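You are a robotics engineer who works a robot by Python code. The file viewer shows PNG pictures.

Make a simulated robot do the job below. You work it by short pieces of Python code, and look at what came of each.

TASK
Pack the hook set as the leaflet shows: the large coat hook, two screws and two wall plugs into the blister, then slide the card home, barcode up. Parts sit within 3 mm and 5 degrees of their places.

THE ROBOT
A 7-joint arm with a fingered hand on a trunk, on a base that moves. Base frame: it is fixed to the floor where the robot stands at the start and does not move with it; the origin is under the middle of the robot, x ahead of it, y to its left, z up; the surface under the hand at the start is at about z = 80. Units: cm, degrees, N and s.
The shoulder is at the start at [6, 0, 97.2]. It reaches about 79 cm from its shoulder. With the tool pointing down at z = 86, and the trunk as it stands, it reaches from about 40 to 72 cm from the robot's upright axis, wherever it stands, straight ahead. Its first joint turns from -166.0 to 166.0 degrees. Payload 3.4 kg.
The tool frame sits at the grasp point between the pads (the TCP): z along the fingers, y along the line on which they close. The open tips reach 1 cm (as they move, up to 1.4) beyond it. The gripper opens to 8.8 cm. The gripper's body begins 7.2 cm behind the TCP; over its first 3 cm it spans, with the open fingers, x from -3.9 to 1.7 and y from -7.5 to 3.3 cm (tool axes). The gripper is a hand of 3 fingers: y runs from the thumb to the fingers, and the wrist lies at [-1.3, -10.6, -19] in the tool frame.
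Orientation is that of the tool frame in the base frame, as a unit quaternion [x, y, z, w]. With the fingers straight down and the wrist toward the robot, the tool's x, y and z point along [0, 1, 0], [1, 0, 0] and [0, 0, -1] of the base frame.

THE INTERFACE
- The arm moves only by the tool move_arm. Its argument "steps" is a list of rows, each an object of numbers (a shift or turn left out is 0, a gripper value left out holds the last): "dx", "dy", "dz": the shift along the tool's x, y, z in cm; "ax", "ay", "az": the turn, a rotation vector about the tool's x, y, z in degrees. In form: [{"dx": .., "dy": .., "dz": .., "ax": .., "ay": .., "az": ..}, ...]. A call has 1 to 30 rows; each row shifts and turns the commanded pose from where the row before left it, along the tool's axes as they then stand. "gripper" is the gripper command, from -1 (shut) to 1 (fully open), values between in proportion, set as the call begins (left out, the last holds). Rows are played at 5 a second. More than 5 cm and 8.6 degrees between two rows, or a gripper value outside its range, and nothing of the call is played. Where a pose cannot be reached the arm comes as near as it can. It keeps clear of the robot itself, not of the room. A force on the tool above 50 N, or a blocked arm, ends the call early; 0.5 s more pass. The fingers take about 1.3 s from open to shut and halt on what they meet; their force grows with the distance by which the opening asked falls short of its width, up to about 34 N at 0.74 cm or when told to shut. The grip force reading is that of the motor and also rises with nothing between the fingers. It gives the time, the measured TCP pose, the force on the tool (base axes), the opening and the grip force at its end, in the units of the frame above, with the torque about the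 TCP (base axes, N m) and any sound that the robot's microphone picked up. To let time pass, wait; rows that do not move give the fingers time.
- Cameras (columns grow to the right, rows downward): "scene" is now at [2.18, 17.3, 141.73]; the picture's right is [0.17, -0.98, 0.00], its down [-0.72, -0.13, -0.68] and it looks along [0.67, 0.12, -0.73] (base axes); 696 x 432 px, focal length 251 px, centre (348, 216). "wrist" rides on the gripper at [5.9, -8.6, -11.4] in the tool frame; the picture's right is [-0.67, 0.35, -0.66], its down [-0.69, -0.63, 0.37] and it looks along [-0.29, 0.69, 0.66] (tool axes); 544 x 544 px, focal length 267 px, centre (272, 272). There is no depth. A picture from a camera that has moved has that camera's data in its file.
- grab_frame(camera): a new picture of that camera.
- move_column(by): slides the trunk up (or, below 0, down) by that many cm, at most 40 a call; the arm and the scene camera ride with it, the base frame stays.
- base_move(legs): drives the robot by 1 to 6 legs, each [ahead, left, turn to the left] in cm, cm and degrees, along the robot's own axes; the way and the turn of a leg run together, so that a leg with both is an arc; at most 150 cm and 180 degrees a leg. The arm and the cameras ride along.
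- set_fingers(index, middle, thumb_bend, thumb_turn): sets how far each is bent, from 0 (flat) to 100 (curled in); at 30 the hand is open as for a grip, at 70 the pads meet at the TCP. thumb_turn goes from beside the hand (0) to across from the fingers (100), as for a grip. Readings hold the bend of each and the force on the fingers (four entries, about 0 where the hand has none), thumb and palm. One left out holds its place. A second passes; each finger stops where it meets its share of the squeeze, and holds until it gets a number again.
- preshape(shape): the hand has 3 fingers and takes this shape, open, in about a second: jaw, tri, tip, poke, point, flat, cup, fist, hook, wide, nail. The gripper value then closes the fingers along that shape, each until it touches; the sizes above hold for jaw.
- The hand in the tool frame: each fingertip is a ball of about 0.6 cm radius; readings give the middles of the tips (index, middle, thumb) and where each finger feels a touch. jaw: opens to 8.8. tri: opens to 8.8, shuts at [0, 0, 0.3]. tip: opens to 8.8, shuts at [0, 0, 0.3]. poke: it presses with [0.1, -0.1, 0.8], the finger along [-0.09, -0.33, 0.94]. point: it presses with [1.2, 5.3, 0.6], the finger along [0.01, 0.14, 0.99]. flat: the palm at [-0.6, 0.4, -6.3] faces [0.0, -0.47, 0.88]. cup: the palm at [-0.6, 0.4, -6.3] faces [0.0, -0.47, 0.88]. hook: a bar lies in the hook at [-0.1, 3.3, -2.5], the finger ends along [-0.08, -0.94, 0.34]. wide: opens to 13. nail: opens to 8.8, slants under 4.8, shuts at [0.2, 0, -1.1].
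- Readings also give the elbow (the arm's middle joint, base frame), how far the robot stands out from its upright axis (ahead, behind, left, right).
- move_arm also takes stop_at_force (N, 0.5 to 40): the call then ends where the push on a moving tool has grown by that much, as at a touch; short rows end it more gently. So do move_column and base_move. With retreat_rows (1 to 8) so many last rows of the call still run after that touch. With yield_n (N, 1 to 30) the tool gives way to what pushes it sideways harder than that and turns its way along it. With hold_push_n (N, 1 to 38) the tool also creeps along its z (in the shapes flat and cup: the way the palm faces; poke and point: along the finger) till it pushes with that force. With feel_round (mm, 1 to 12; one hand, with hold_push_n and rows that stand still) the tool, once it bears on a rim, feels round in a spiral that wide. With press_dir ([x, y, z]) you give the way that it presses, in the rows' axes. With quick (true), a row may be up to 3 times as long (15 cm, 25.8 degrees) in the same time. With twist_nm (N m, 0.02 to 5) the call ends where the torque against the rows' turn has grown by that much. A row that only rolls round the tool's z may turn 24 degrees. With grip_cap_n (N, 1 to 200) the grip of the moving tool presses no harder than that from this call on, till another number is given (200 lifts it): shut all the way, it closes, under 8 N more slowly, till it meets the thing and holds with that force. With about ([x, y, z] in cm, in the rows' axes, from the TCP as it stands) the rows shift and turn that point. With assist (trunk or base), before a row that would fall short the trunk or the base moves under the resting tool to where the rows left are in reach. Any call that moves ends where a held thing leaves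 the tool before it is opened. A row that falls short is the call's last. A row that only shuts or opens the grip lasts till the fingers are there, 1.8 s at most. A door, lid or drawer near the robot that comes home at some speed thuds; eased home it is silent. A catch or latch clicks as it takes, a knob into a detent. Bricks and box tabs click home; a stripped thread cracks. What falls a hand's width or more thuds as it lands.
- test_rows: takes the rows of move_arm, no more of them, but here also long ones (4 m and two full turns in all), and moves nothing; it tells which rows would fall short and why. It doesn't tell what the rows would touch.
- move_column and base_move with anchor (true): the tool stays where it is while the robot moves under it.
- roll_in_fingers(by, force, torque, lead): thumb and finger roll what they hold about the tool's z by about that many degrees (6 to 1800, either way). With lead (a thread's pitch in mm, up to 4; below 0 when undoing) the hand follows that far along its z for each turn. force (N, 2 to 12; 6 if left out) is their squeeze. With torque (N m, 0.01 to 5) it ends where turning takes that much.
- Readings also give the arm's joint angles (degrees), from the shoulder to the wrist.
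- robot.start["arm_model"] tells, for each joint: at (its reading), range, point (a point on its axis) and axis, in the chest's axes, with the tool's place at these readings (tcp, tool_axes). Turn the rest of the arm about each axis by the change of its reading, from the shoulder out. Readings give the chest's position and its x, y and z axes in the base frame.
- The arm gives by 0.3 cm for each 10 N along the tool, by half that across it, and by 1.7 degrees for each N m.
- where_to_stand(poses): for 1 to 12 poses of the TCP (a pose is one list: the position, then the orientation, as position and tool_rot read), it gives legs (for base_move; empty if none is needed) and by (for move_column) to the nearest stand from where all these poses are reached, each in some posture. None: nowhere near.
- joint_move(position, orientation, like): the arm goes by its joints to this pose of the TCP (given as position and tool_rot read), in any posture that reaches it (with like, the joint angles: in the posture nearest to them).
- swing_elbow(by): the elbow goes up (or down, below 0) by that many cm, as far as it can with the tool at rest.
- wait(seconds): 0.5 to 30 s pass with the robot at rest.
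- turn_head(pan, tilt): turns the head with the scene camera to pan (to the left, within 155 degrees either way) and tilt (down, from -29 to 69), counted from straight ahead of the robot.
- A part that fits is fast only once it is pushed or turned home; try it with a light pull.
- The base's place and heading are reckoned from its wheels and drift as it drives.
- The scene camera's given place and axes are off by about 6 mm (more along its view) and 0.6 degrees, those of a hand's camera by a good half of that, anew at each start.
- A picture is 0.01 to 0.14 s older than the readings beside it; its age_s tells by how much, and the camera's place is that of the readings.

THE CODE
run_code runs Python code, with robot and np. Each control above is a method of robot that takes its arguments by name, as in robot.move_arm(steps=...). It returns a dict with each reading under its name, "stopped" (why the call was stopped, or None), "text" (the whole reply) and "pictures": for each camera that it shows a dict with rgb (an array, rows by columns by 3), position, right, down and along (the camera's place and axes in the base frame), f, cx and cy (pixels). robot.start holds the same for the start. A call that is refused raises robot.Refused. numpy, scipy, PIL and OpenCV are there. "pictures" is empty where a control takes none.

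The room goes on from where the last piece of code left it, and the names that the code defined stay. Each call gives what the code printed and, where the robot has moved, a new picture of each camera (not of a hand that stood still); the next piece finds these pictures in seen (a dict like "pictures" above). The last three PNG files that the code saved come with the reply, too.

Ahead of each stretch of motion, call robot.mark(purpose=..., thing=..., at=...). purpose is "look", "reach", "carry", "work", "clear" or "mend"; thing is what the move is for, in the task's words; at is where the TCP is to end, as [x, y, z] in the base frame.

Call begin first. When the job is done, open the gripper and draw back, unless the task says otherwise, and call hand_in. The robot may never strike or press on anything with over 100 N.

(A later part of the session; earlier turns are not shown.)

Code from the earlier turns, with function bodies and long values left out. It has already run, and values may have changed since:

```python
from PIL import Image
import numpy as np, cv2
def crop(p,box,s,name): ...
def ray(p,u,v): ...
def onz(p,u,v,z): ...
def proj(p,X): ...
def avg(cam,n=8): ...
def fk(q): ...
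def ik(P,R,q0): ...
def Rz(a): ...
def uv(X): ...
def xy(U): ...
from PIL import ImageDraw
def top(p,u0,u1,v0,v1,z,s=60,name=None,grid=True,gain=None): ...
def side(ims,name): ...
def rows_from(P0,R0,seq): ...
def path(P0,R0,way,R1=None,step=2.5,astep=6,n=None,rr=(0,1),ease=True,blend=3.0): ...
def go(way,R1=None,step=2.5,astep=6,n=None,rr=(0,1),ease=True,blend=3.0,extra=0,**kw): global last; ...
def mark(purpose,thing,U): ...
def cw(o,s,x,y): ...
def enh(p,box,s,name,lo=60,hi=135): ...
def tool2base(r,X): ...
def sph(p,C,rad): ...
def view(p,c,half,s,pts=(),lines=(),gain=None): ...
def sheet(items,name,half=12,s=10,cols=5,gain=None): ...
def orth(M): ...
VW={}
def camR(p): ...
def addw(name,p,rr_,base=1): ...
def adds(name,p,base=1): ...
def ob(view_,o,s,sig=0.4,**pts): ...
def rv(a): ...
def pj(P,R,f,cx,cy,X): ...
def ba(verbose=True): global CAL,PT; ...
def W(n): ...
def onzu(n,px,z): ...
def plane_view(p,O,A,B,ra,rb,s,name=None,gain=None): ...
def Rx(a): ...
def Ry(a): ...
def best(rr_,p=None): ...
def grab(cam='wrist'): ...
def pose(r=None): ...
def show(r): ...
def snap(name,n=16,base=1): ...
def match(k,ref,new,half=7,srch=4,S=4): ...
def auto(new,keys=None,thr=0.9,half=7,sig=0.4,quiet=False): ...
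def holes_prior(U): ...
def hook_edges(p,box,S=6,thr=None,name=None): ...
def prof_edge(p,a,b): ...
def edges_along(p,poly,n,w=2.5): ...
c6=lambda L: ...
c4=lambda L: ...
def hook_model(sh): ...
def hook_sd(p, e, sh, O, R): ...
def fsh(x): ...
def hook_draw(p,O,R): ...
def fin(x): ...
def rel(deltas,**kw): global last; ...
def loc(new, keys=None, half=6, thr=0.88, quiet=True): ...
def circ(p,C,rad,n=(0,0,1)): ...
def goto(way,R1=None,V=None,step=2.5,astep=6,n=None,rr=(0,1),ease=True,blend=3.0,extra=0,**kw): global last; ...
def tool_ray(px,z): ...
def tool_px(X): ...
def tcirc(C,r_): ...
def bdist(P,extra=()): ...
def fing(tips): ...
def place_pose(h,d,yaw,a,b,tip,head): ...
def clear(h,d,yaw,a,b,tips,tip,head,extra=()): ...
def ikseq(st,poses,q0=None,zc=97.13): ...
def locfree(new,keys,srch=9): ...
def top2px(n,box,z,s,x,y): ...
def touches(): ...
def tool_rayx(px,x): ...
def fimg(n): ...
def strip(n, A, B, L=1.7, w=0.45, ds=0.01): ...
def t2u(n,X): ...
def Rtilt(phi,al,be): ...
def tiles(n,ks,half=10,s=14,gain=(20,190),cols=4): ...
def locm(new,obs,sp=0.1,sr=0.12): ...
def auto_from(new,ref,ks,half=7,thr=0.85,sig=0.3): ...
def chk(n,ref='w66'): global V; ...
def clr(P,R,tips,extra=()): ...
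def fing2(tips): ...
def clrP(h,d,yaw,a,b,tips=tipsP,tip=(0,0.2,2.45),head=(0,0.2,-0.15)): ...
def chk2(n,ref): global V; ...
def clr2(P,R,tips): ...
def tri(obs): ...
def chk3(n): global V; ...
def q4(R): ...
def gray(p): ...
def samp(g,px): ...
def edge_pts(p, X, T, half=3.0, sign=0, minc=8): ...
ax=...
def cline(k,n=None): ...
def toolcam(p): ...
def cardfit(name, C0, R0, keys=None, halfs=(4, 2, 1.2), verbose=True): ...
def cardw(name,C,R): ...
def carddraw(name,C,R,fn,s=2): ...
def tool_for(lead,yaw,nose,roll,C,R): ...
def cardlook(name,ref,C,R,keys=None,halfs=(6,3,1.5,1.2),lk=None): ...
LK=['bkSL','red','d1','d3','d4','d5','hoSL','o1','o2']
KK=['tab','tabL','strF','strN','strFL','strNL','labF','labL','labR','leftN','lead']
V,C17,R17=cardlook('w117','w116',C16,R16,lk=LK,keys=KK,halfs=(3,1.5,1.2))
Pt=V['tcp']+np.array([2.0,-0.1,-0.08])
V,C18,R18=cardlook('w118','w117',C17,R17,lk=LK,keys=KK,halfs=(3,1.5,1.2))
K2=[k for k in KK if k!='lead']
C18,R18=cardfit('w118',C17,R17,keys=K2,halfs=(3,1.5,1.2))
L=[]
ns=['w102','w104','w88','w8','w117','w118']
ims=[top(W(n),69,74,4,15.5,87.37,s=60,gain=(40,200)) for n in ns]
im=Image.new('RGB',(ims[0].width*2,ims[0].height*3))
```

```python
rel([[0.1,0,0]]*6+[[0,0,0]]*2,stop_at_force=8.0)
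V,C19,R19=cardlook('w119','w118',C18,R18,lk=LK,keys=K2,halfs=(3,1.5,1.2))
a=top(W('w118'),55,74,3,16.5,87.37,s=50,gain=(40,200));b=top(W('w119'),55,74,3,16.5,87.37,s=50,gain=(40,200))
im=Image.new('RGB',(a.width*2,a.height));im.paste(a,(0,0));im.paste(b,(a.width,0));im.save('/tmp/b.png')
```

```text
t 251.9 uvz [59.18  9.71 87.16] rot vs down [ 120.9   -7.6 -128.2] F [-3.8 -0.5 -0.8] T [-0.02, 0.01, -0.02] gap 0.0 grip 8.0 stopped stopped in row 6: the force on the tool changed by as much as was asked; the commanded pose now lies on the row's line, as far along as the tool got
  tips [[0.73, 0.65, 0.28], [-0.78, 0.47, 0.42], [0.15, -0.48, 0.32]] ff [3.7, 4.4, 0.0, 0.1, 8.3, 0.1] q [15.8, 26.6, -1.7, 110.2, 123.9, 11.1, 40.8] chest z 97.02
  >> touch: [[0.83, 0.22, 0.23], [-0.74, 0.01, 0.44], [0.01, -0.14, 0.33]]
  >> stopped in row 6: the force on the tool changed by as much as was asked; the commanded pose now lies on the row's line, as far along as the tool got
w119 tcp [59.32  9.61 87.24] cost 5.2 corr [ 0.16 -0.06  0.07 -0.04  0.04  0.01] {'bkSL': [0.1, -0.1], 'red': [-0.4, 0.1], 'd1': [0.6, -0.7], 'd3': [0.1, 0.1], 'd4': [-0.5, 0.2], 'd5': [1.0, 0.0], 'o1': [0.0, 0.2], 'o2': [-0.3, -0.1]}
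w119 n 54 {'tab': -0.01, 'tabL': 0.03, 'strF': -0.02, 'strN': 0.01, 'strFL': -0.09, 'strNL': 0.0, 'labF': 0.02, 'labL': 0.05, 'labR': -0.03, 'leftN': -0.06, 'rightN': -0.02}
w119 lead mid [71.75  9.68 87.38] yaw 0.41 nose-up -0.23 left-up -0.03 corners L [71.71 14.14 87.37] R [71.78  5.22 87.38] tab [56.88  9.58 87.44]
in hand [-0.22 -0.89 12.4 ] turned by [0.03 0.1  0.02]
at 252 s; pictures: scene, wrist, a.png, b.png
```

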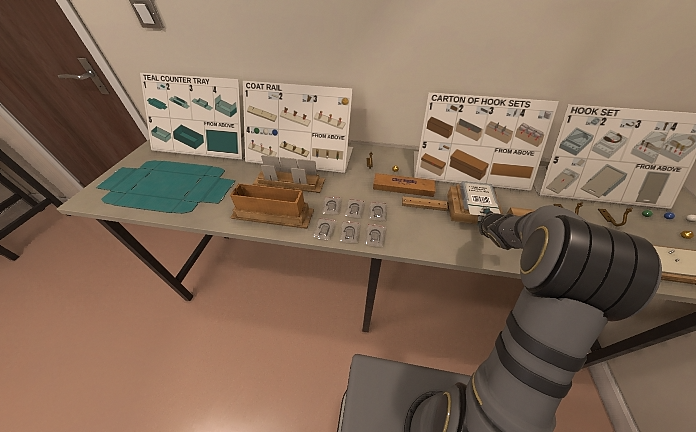

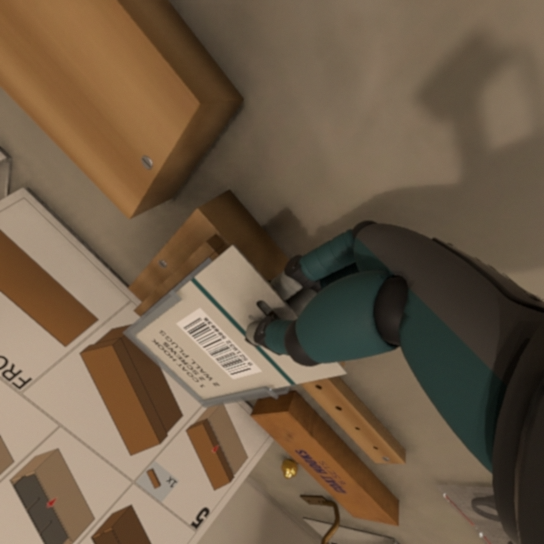

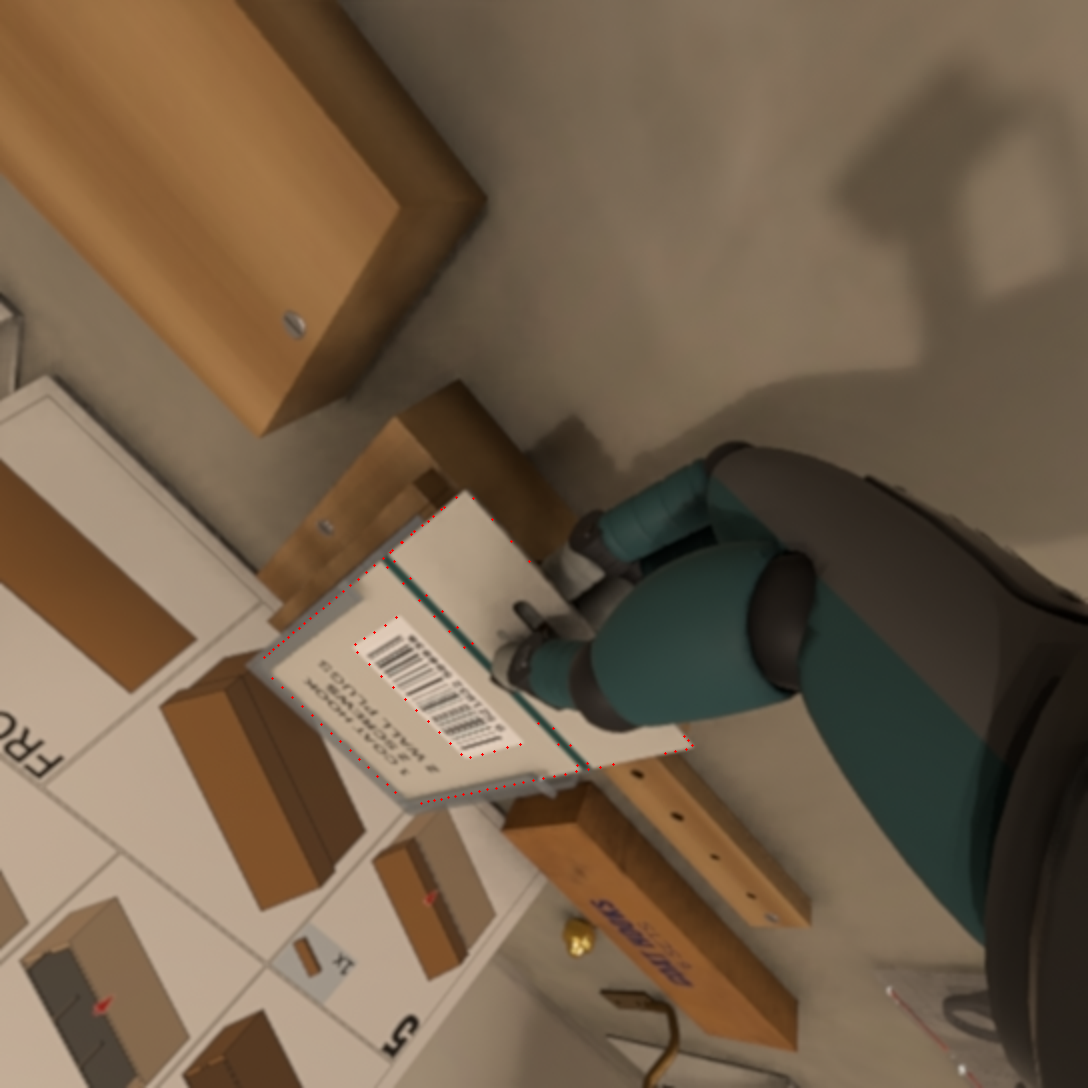

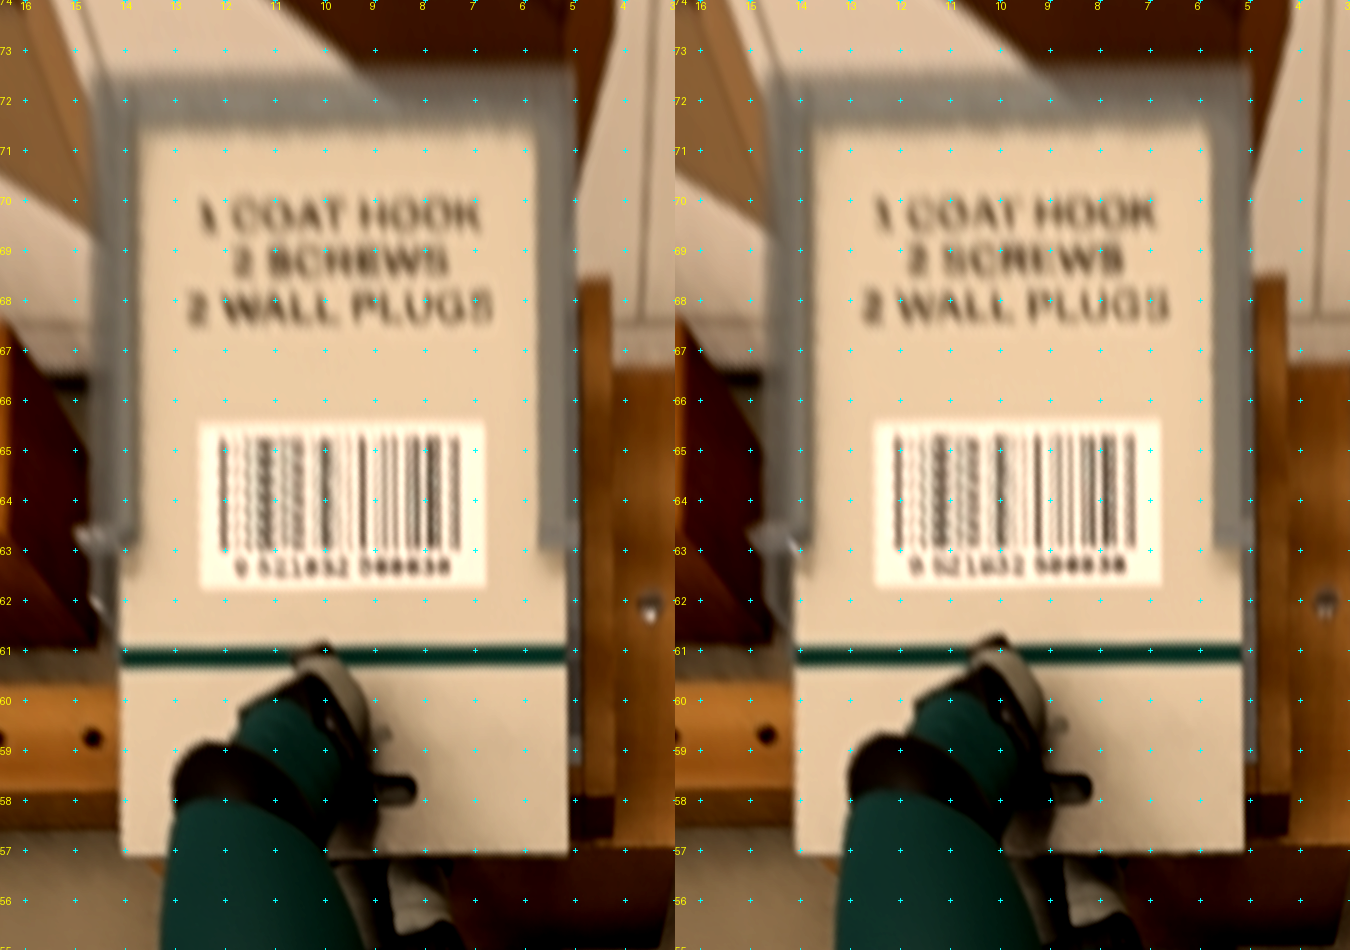

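```python
mark('clear','card',[48.0,9.6,89.0])
last=robot.move_arm(steps=[dict(dx=0.0)]*4,gripper=-0.68);show(last)
V,C20,R20=cardlook('w120','w119',C19,R19,lk=LK,keys=['tab','tabL','strF','strN','labF','labR','labL','leftN','rightN'],halfs=(3,1.5,1.2))
```

```text
t 253.9 uvz [59.38  9.77 87.15] rot vs down [ 120.9   -7.5 -128.2] F [ 0.2  0.1 -0.4] T [-0.03, -0.01, -0.04] gap 1.21 grip 0.1 stopped None
  tips [[0.78, 1.28, 0.2], [-0.71, 1.26, 0.3], [-0.02, -1.43, 0.32]] ff [0.0, 0.0, 0.1, 0.1, 0.0, 0.1] q [15.8, 26.8, -1.6, 109.9, 123.8, 11.0, 41.0] chest z 97.02
  >> mean force: [-0.92, -0.14, -0.01]
w120 tcp [59.47  9.62 87.19] cost 5.3 corr [ 0.13 -0.12  0.05 -0.01 -0.02 -0.03] {'bkSL': [0.0, -0.0], 'red': [-0.4, 0.0], 'd1': [0.6, -0.7], 'd3': [0.0, 0.1], 'd4': [-0.5, 0.2], 'd5': [0.9, 0.0], 'hoSL': [0.1, 0.1], 'o1': [0.1, 0.2], 'o2': [-0.4, -0.2]}
w120 n 47 {'tab': -0.01, 'tabL': 0.52, 'strF': 0.02, 'strN': -0.01, 'labF': 0.03, 'labR': -0.07, 'labL': 0.1, 'leftN': -0.19, 'rightN': -0.02}
w120 lead mid [71.73  9.68 87.37] yaw 0.42 nose-up -0.03 left-up -0.05 corners L [71.7  14.14 87.37] R [71.76  5.22 87.37] tab [56.86  9.57 87.38]
in hand [-0.18 -0.91 12.22] turned by [-0.09 -0.19 -0.04]
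at 254 s; pictures: scene, wrist, a.png
```

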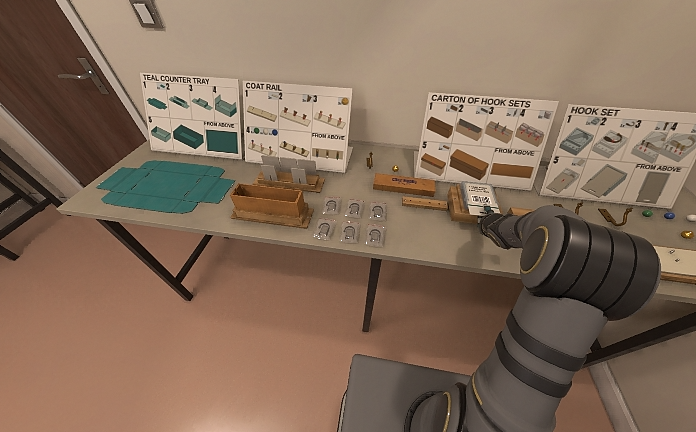

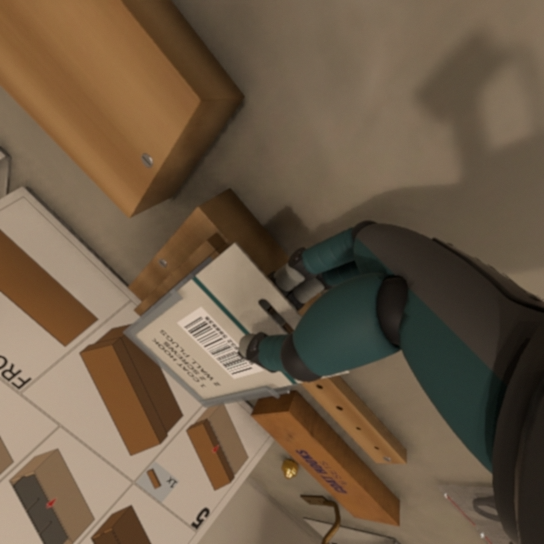

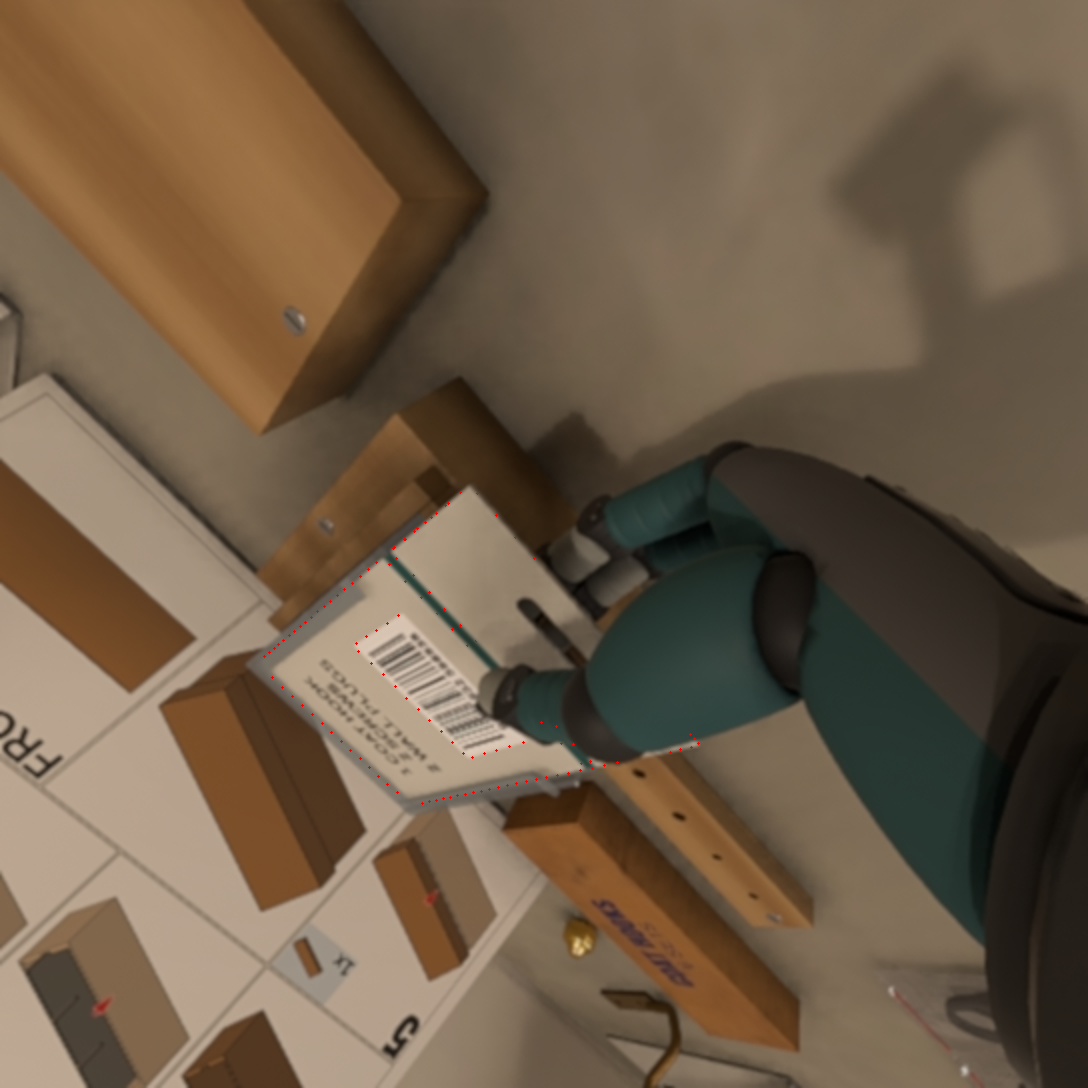

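```python
ns=['w62','w66','w69','w70','w71','w72','w82','w84','w86','w88','w95','w100','w101','w104','w105']
ims=[]
for n in ns:
    t=top(W(n),61.5,65,8,14,86.75,s=70,gain=(20,160));ImageDraw.Draw(t).text((200,20),n,fill=(255,255,255));ims.append(t)
im=Image.new('RGB',(ims[0].width*3,ims[0].height*5))
for i,t in enumerate(ims): im.paste(t,(t.width*(i%3),t.height*(i//3)))
im.save('/tmp/a.png')
```

```text
at 254 s; pictures: a.png
```

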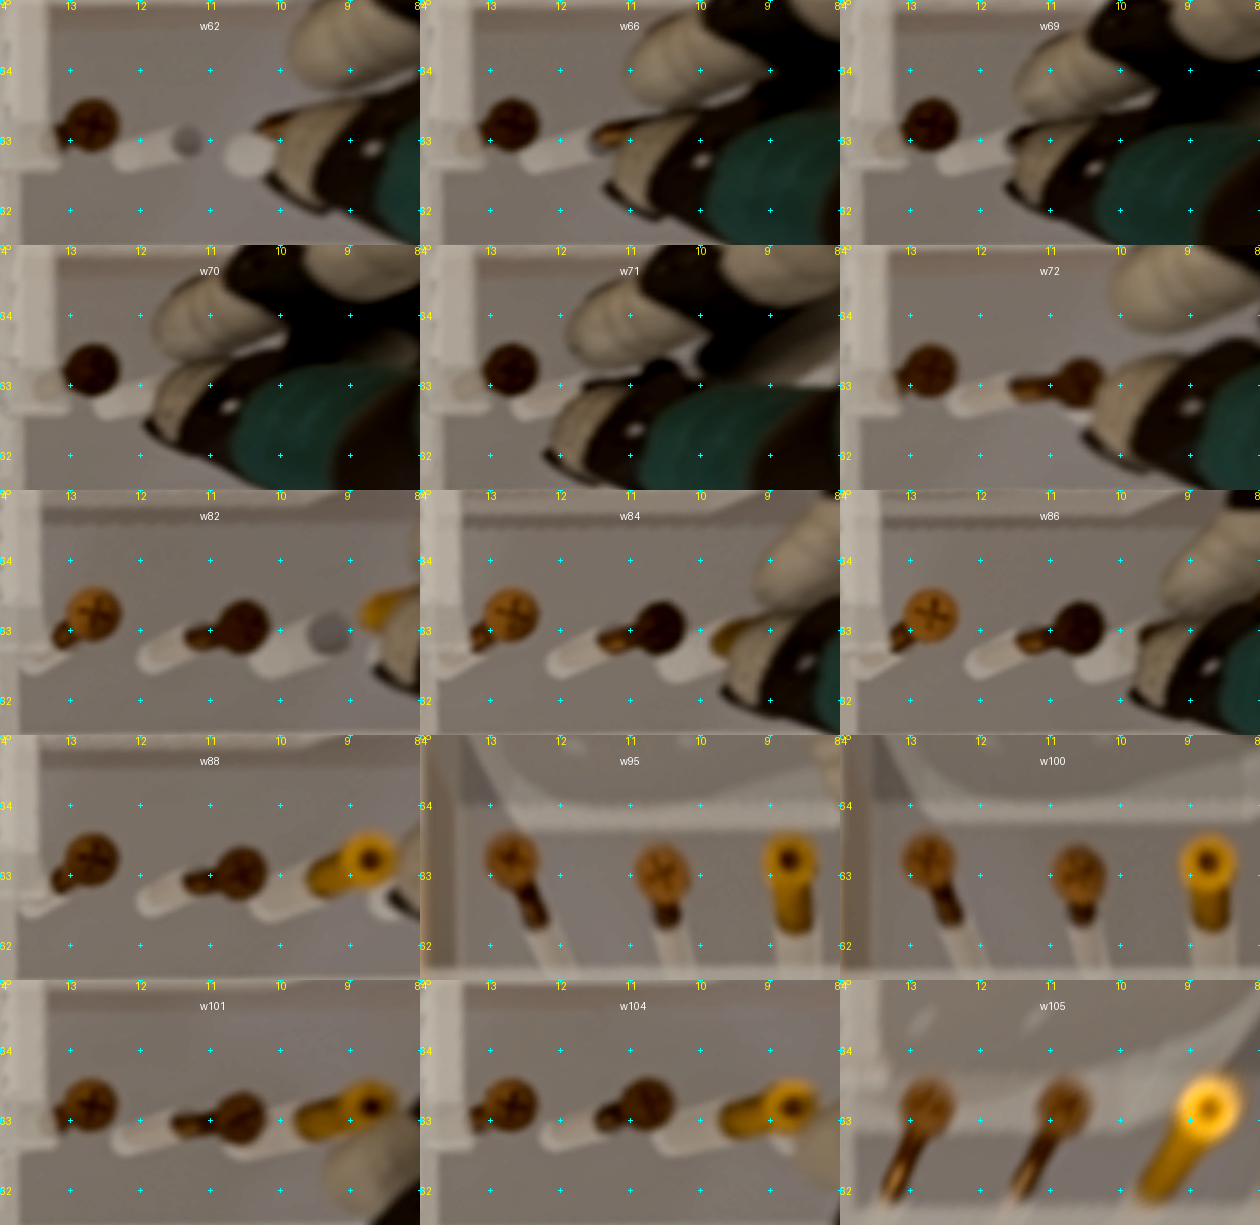

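```python
mark('clear','card',[47.0,9.6,93.0])
goto([[54.6,9.62,87.2],[52.6,9.62,87.9]],V['Rt'],V=V,n=7,blend=1.0)
goto([[47.0,9.7,93.0]],step=1.3,gripper=1.0,extra=1)
snap('w121',20)
ob=auto_from('w121','w111',LK,half=6,thr=0.9,sig=0.4);V=locm('w121',ob,sp=0.3,sr=0.2)
Cg=V['Rt'].T@(np.array([71.73,9.68,87.37])-V['tcp']);Rg=V['Rt'].T@Rz(0.42)
C21,R21=cardfit('w121',Cg,Rg,keys=K2,halfs=(2,1.5,1.2));cardw('w121',C21,R21);carddraw('w121',C21,R21,'/tmp/a.png')
top(W('w121'),55,74,3,16.5,87.37,s=50,gain=(40,200),name='/tmp/b.png')
sc=avg('scene',8);Image.fromarray(sc['rgb']).resize((1392,864),Image.BICUBIC).save('/tmp/c.png')
```

```text
t 255.8 uvz [52.41  9.76 87.86] rot vs down [ 120.9   -7.5 -128.1] F [-0.8 -0.2 -0.6] T [-0.01, -0.01, -0.02] gap 1.21 grip 0.0 stopped None
  tips [[0.78, 1.28, 0.2], [-0.71, 1.26, 0.3], [-0.02, -1.43, 0.32]] ff [0.0, 0.0, 0.0, 0.1, 0.0, 0.1] q [12.8, 15.1, -8.5, 126.5, 129.3, 16.8, 33.4] chest z 97.02
t 257.5 uvz [47.07  9.76 92.88] rot vs down [ 121.    -7.8 -128.2] F [ 0.8 -0.6  0. ] T [0.02, -0.02, -0.02] gap 8.69 grip 0.0 stopped None
  tips [[0.82, 4.75, 0.31], [-0.59, 4.99, 0.33], [0.01, -5.0, 0.1]] ff [0.1, 0.0, 0.0, 0.0, 0.1, 0.0] q [17.9, -2.4, -6.9, 136.1, 98.1, 14.3, 61.1] chest z 97.02
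w121 tcp [47.17  9.7  92.93] cost 2.4 corr [ 0.12 -0.04  0.05 -0.03  0.02  0.03] {'bkSL': [0.0, -0.0], 'red': [-0.3, 0.1], 'd3': [0.1, -0.0], 'd4': [-0.5, 0.0], 'd5': [0.6, -0.0], 'hoSL': [-0.1, -0.2], 'o1': [0.3, 0.1]}
w121 n 54 {'tab': -0.17, 'tabL': -0.05, 'strF': 0.02, 'strN': 0.37, 'strFL': -0.02, 'strNL': 0.13, 'labF': -0.73, 'labL': 0.16, 'labR': -0.08, 'leftN': -0.04, 'rightN': 0.02}
w121 lead mid [71.46  9.69 87.55] yaw 0.30 nose-up 0.31 left-up -0.05 corners L [71.43 14.15 87.55] R [71.48  5.23 87.56] tab [56.59  9.61 87.47]
at 257 s; pictures: scene, wrist, a.png, b.png, c.png
```

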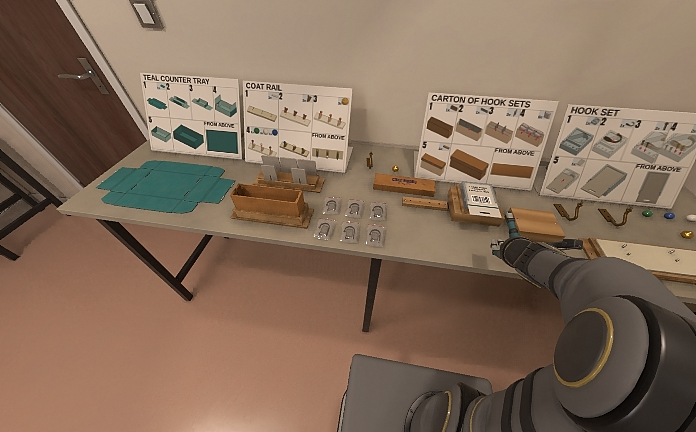

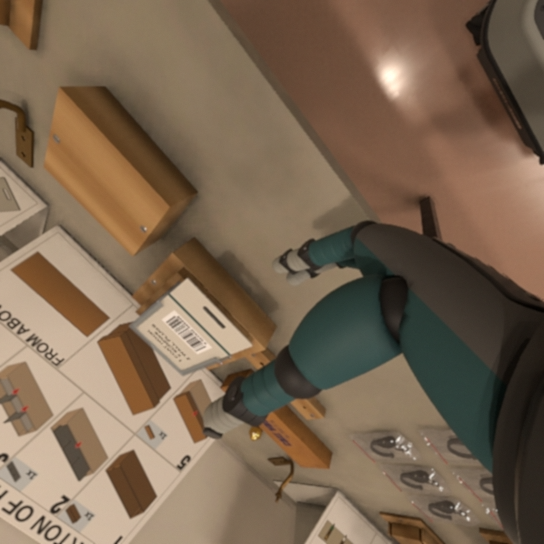

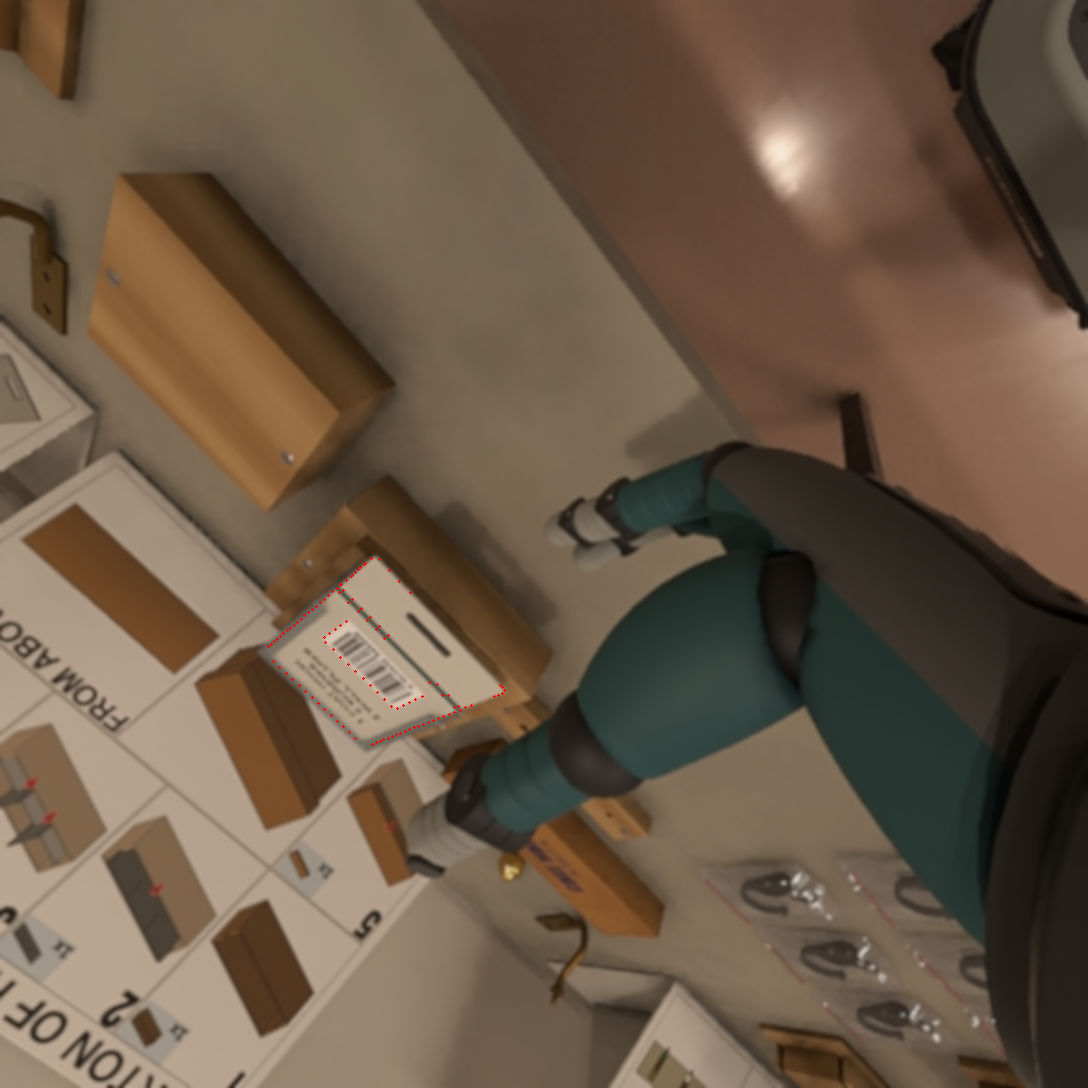

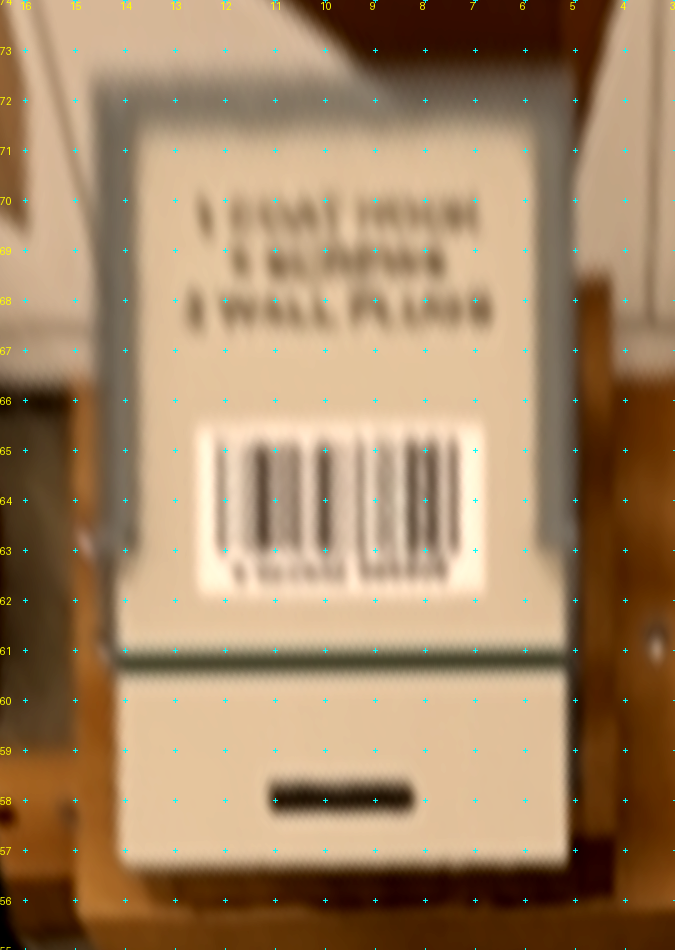

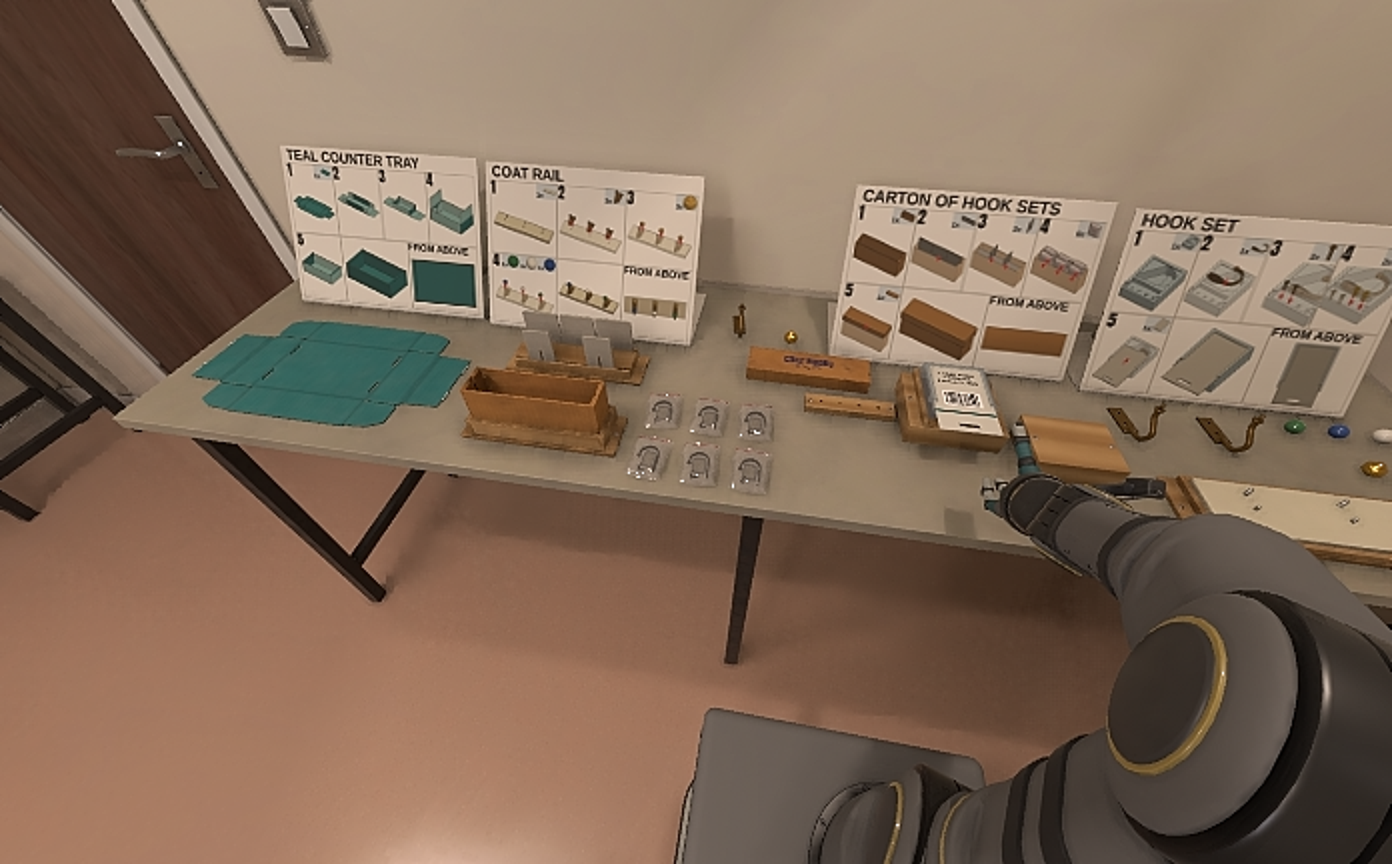

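```python
def prof(n,us,vs,z):
    p=W(n);g=gray(p);return np.mean([samp(g,proj(p,np.array([xy([u,v,z]) for u in us]))) for v in vs],0)
def shift(u0,u1,vs,z,a='w119',b='w121'):
    us=np.arange(u0,u1,0.02);A=prof(a,us,vs,z);best_=[]
    for s in np.arange(-.5,.5,.01):
        best_.append((np.corrcoef(A,prof(b,us+s,vs,z))[0,1],s))
    c,s=max(best_);return round(s,2),round(c,3)
print('card text',shift(67,70.6,np.arange(7.2,12,.15),87.37))
print('card barcode',shift(61.9,66.2,np.arange(7.2,9,.1),87.37))
print('card stripe',shift(60.2,61.6,np.arange(5.8,8,.1),87.37))
print('card slot',shift(57.4,59,np.arange(8.3,8.7,.05),87.37))
print('blister back lip inner edge',shift(70.7,72.1,np.arange(7,12,.15),87.4))
print('blister back outer edge',shift(71.9,73.1,np.arange(6,8,.1),87.58))
print('blister rail mouth',shift(62.0,63.6,np.arange(5.35,5.6,.05),87.6))
```

```text
card text (np.float64(-0.06), np.float64(0.976))
card barcode (np.float64(-0.1), np.float64(0.802))
card stripe (np.float64(-0.12), np.float64(0.983))
card slot (np.float64(-0.21), np.float64(0.959))
blister back lip inner edge (np.float64(0.05), np.float64(0.994))
blister back outer edge (np.float64(0.1), np.float64(0.998))
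blister rail mouth (np.float64(-0.03), np.float64(0.997))
at 257 s; pictures: none, as the robot has not moved
```

Request:
hand_in()

```text
Handed in.
```

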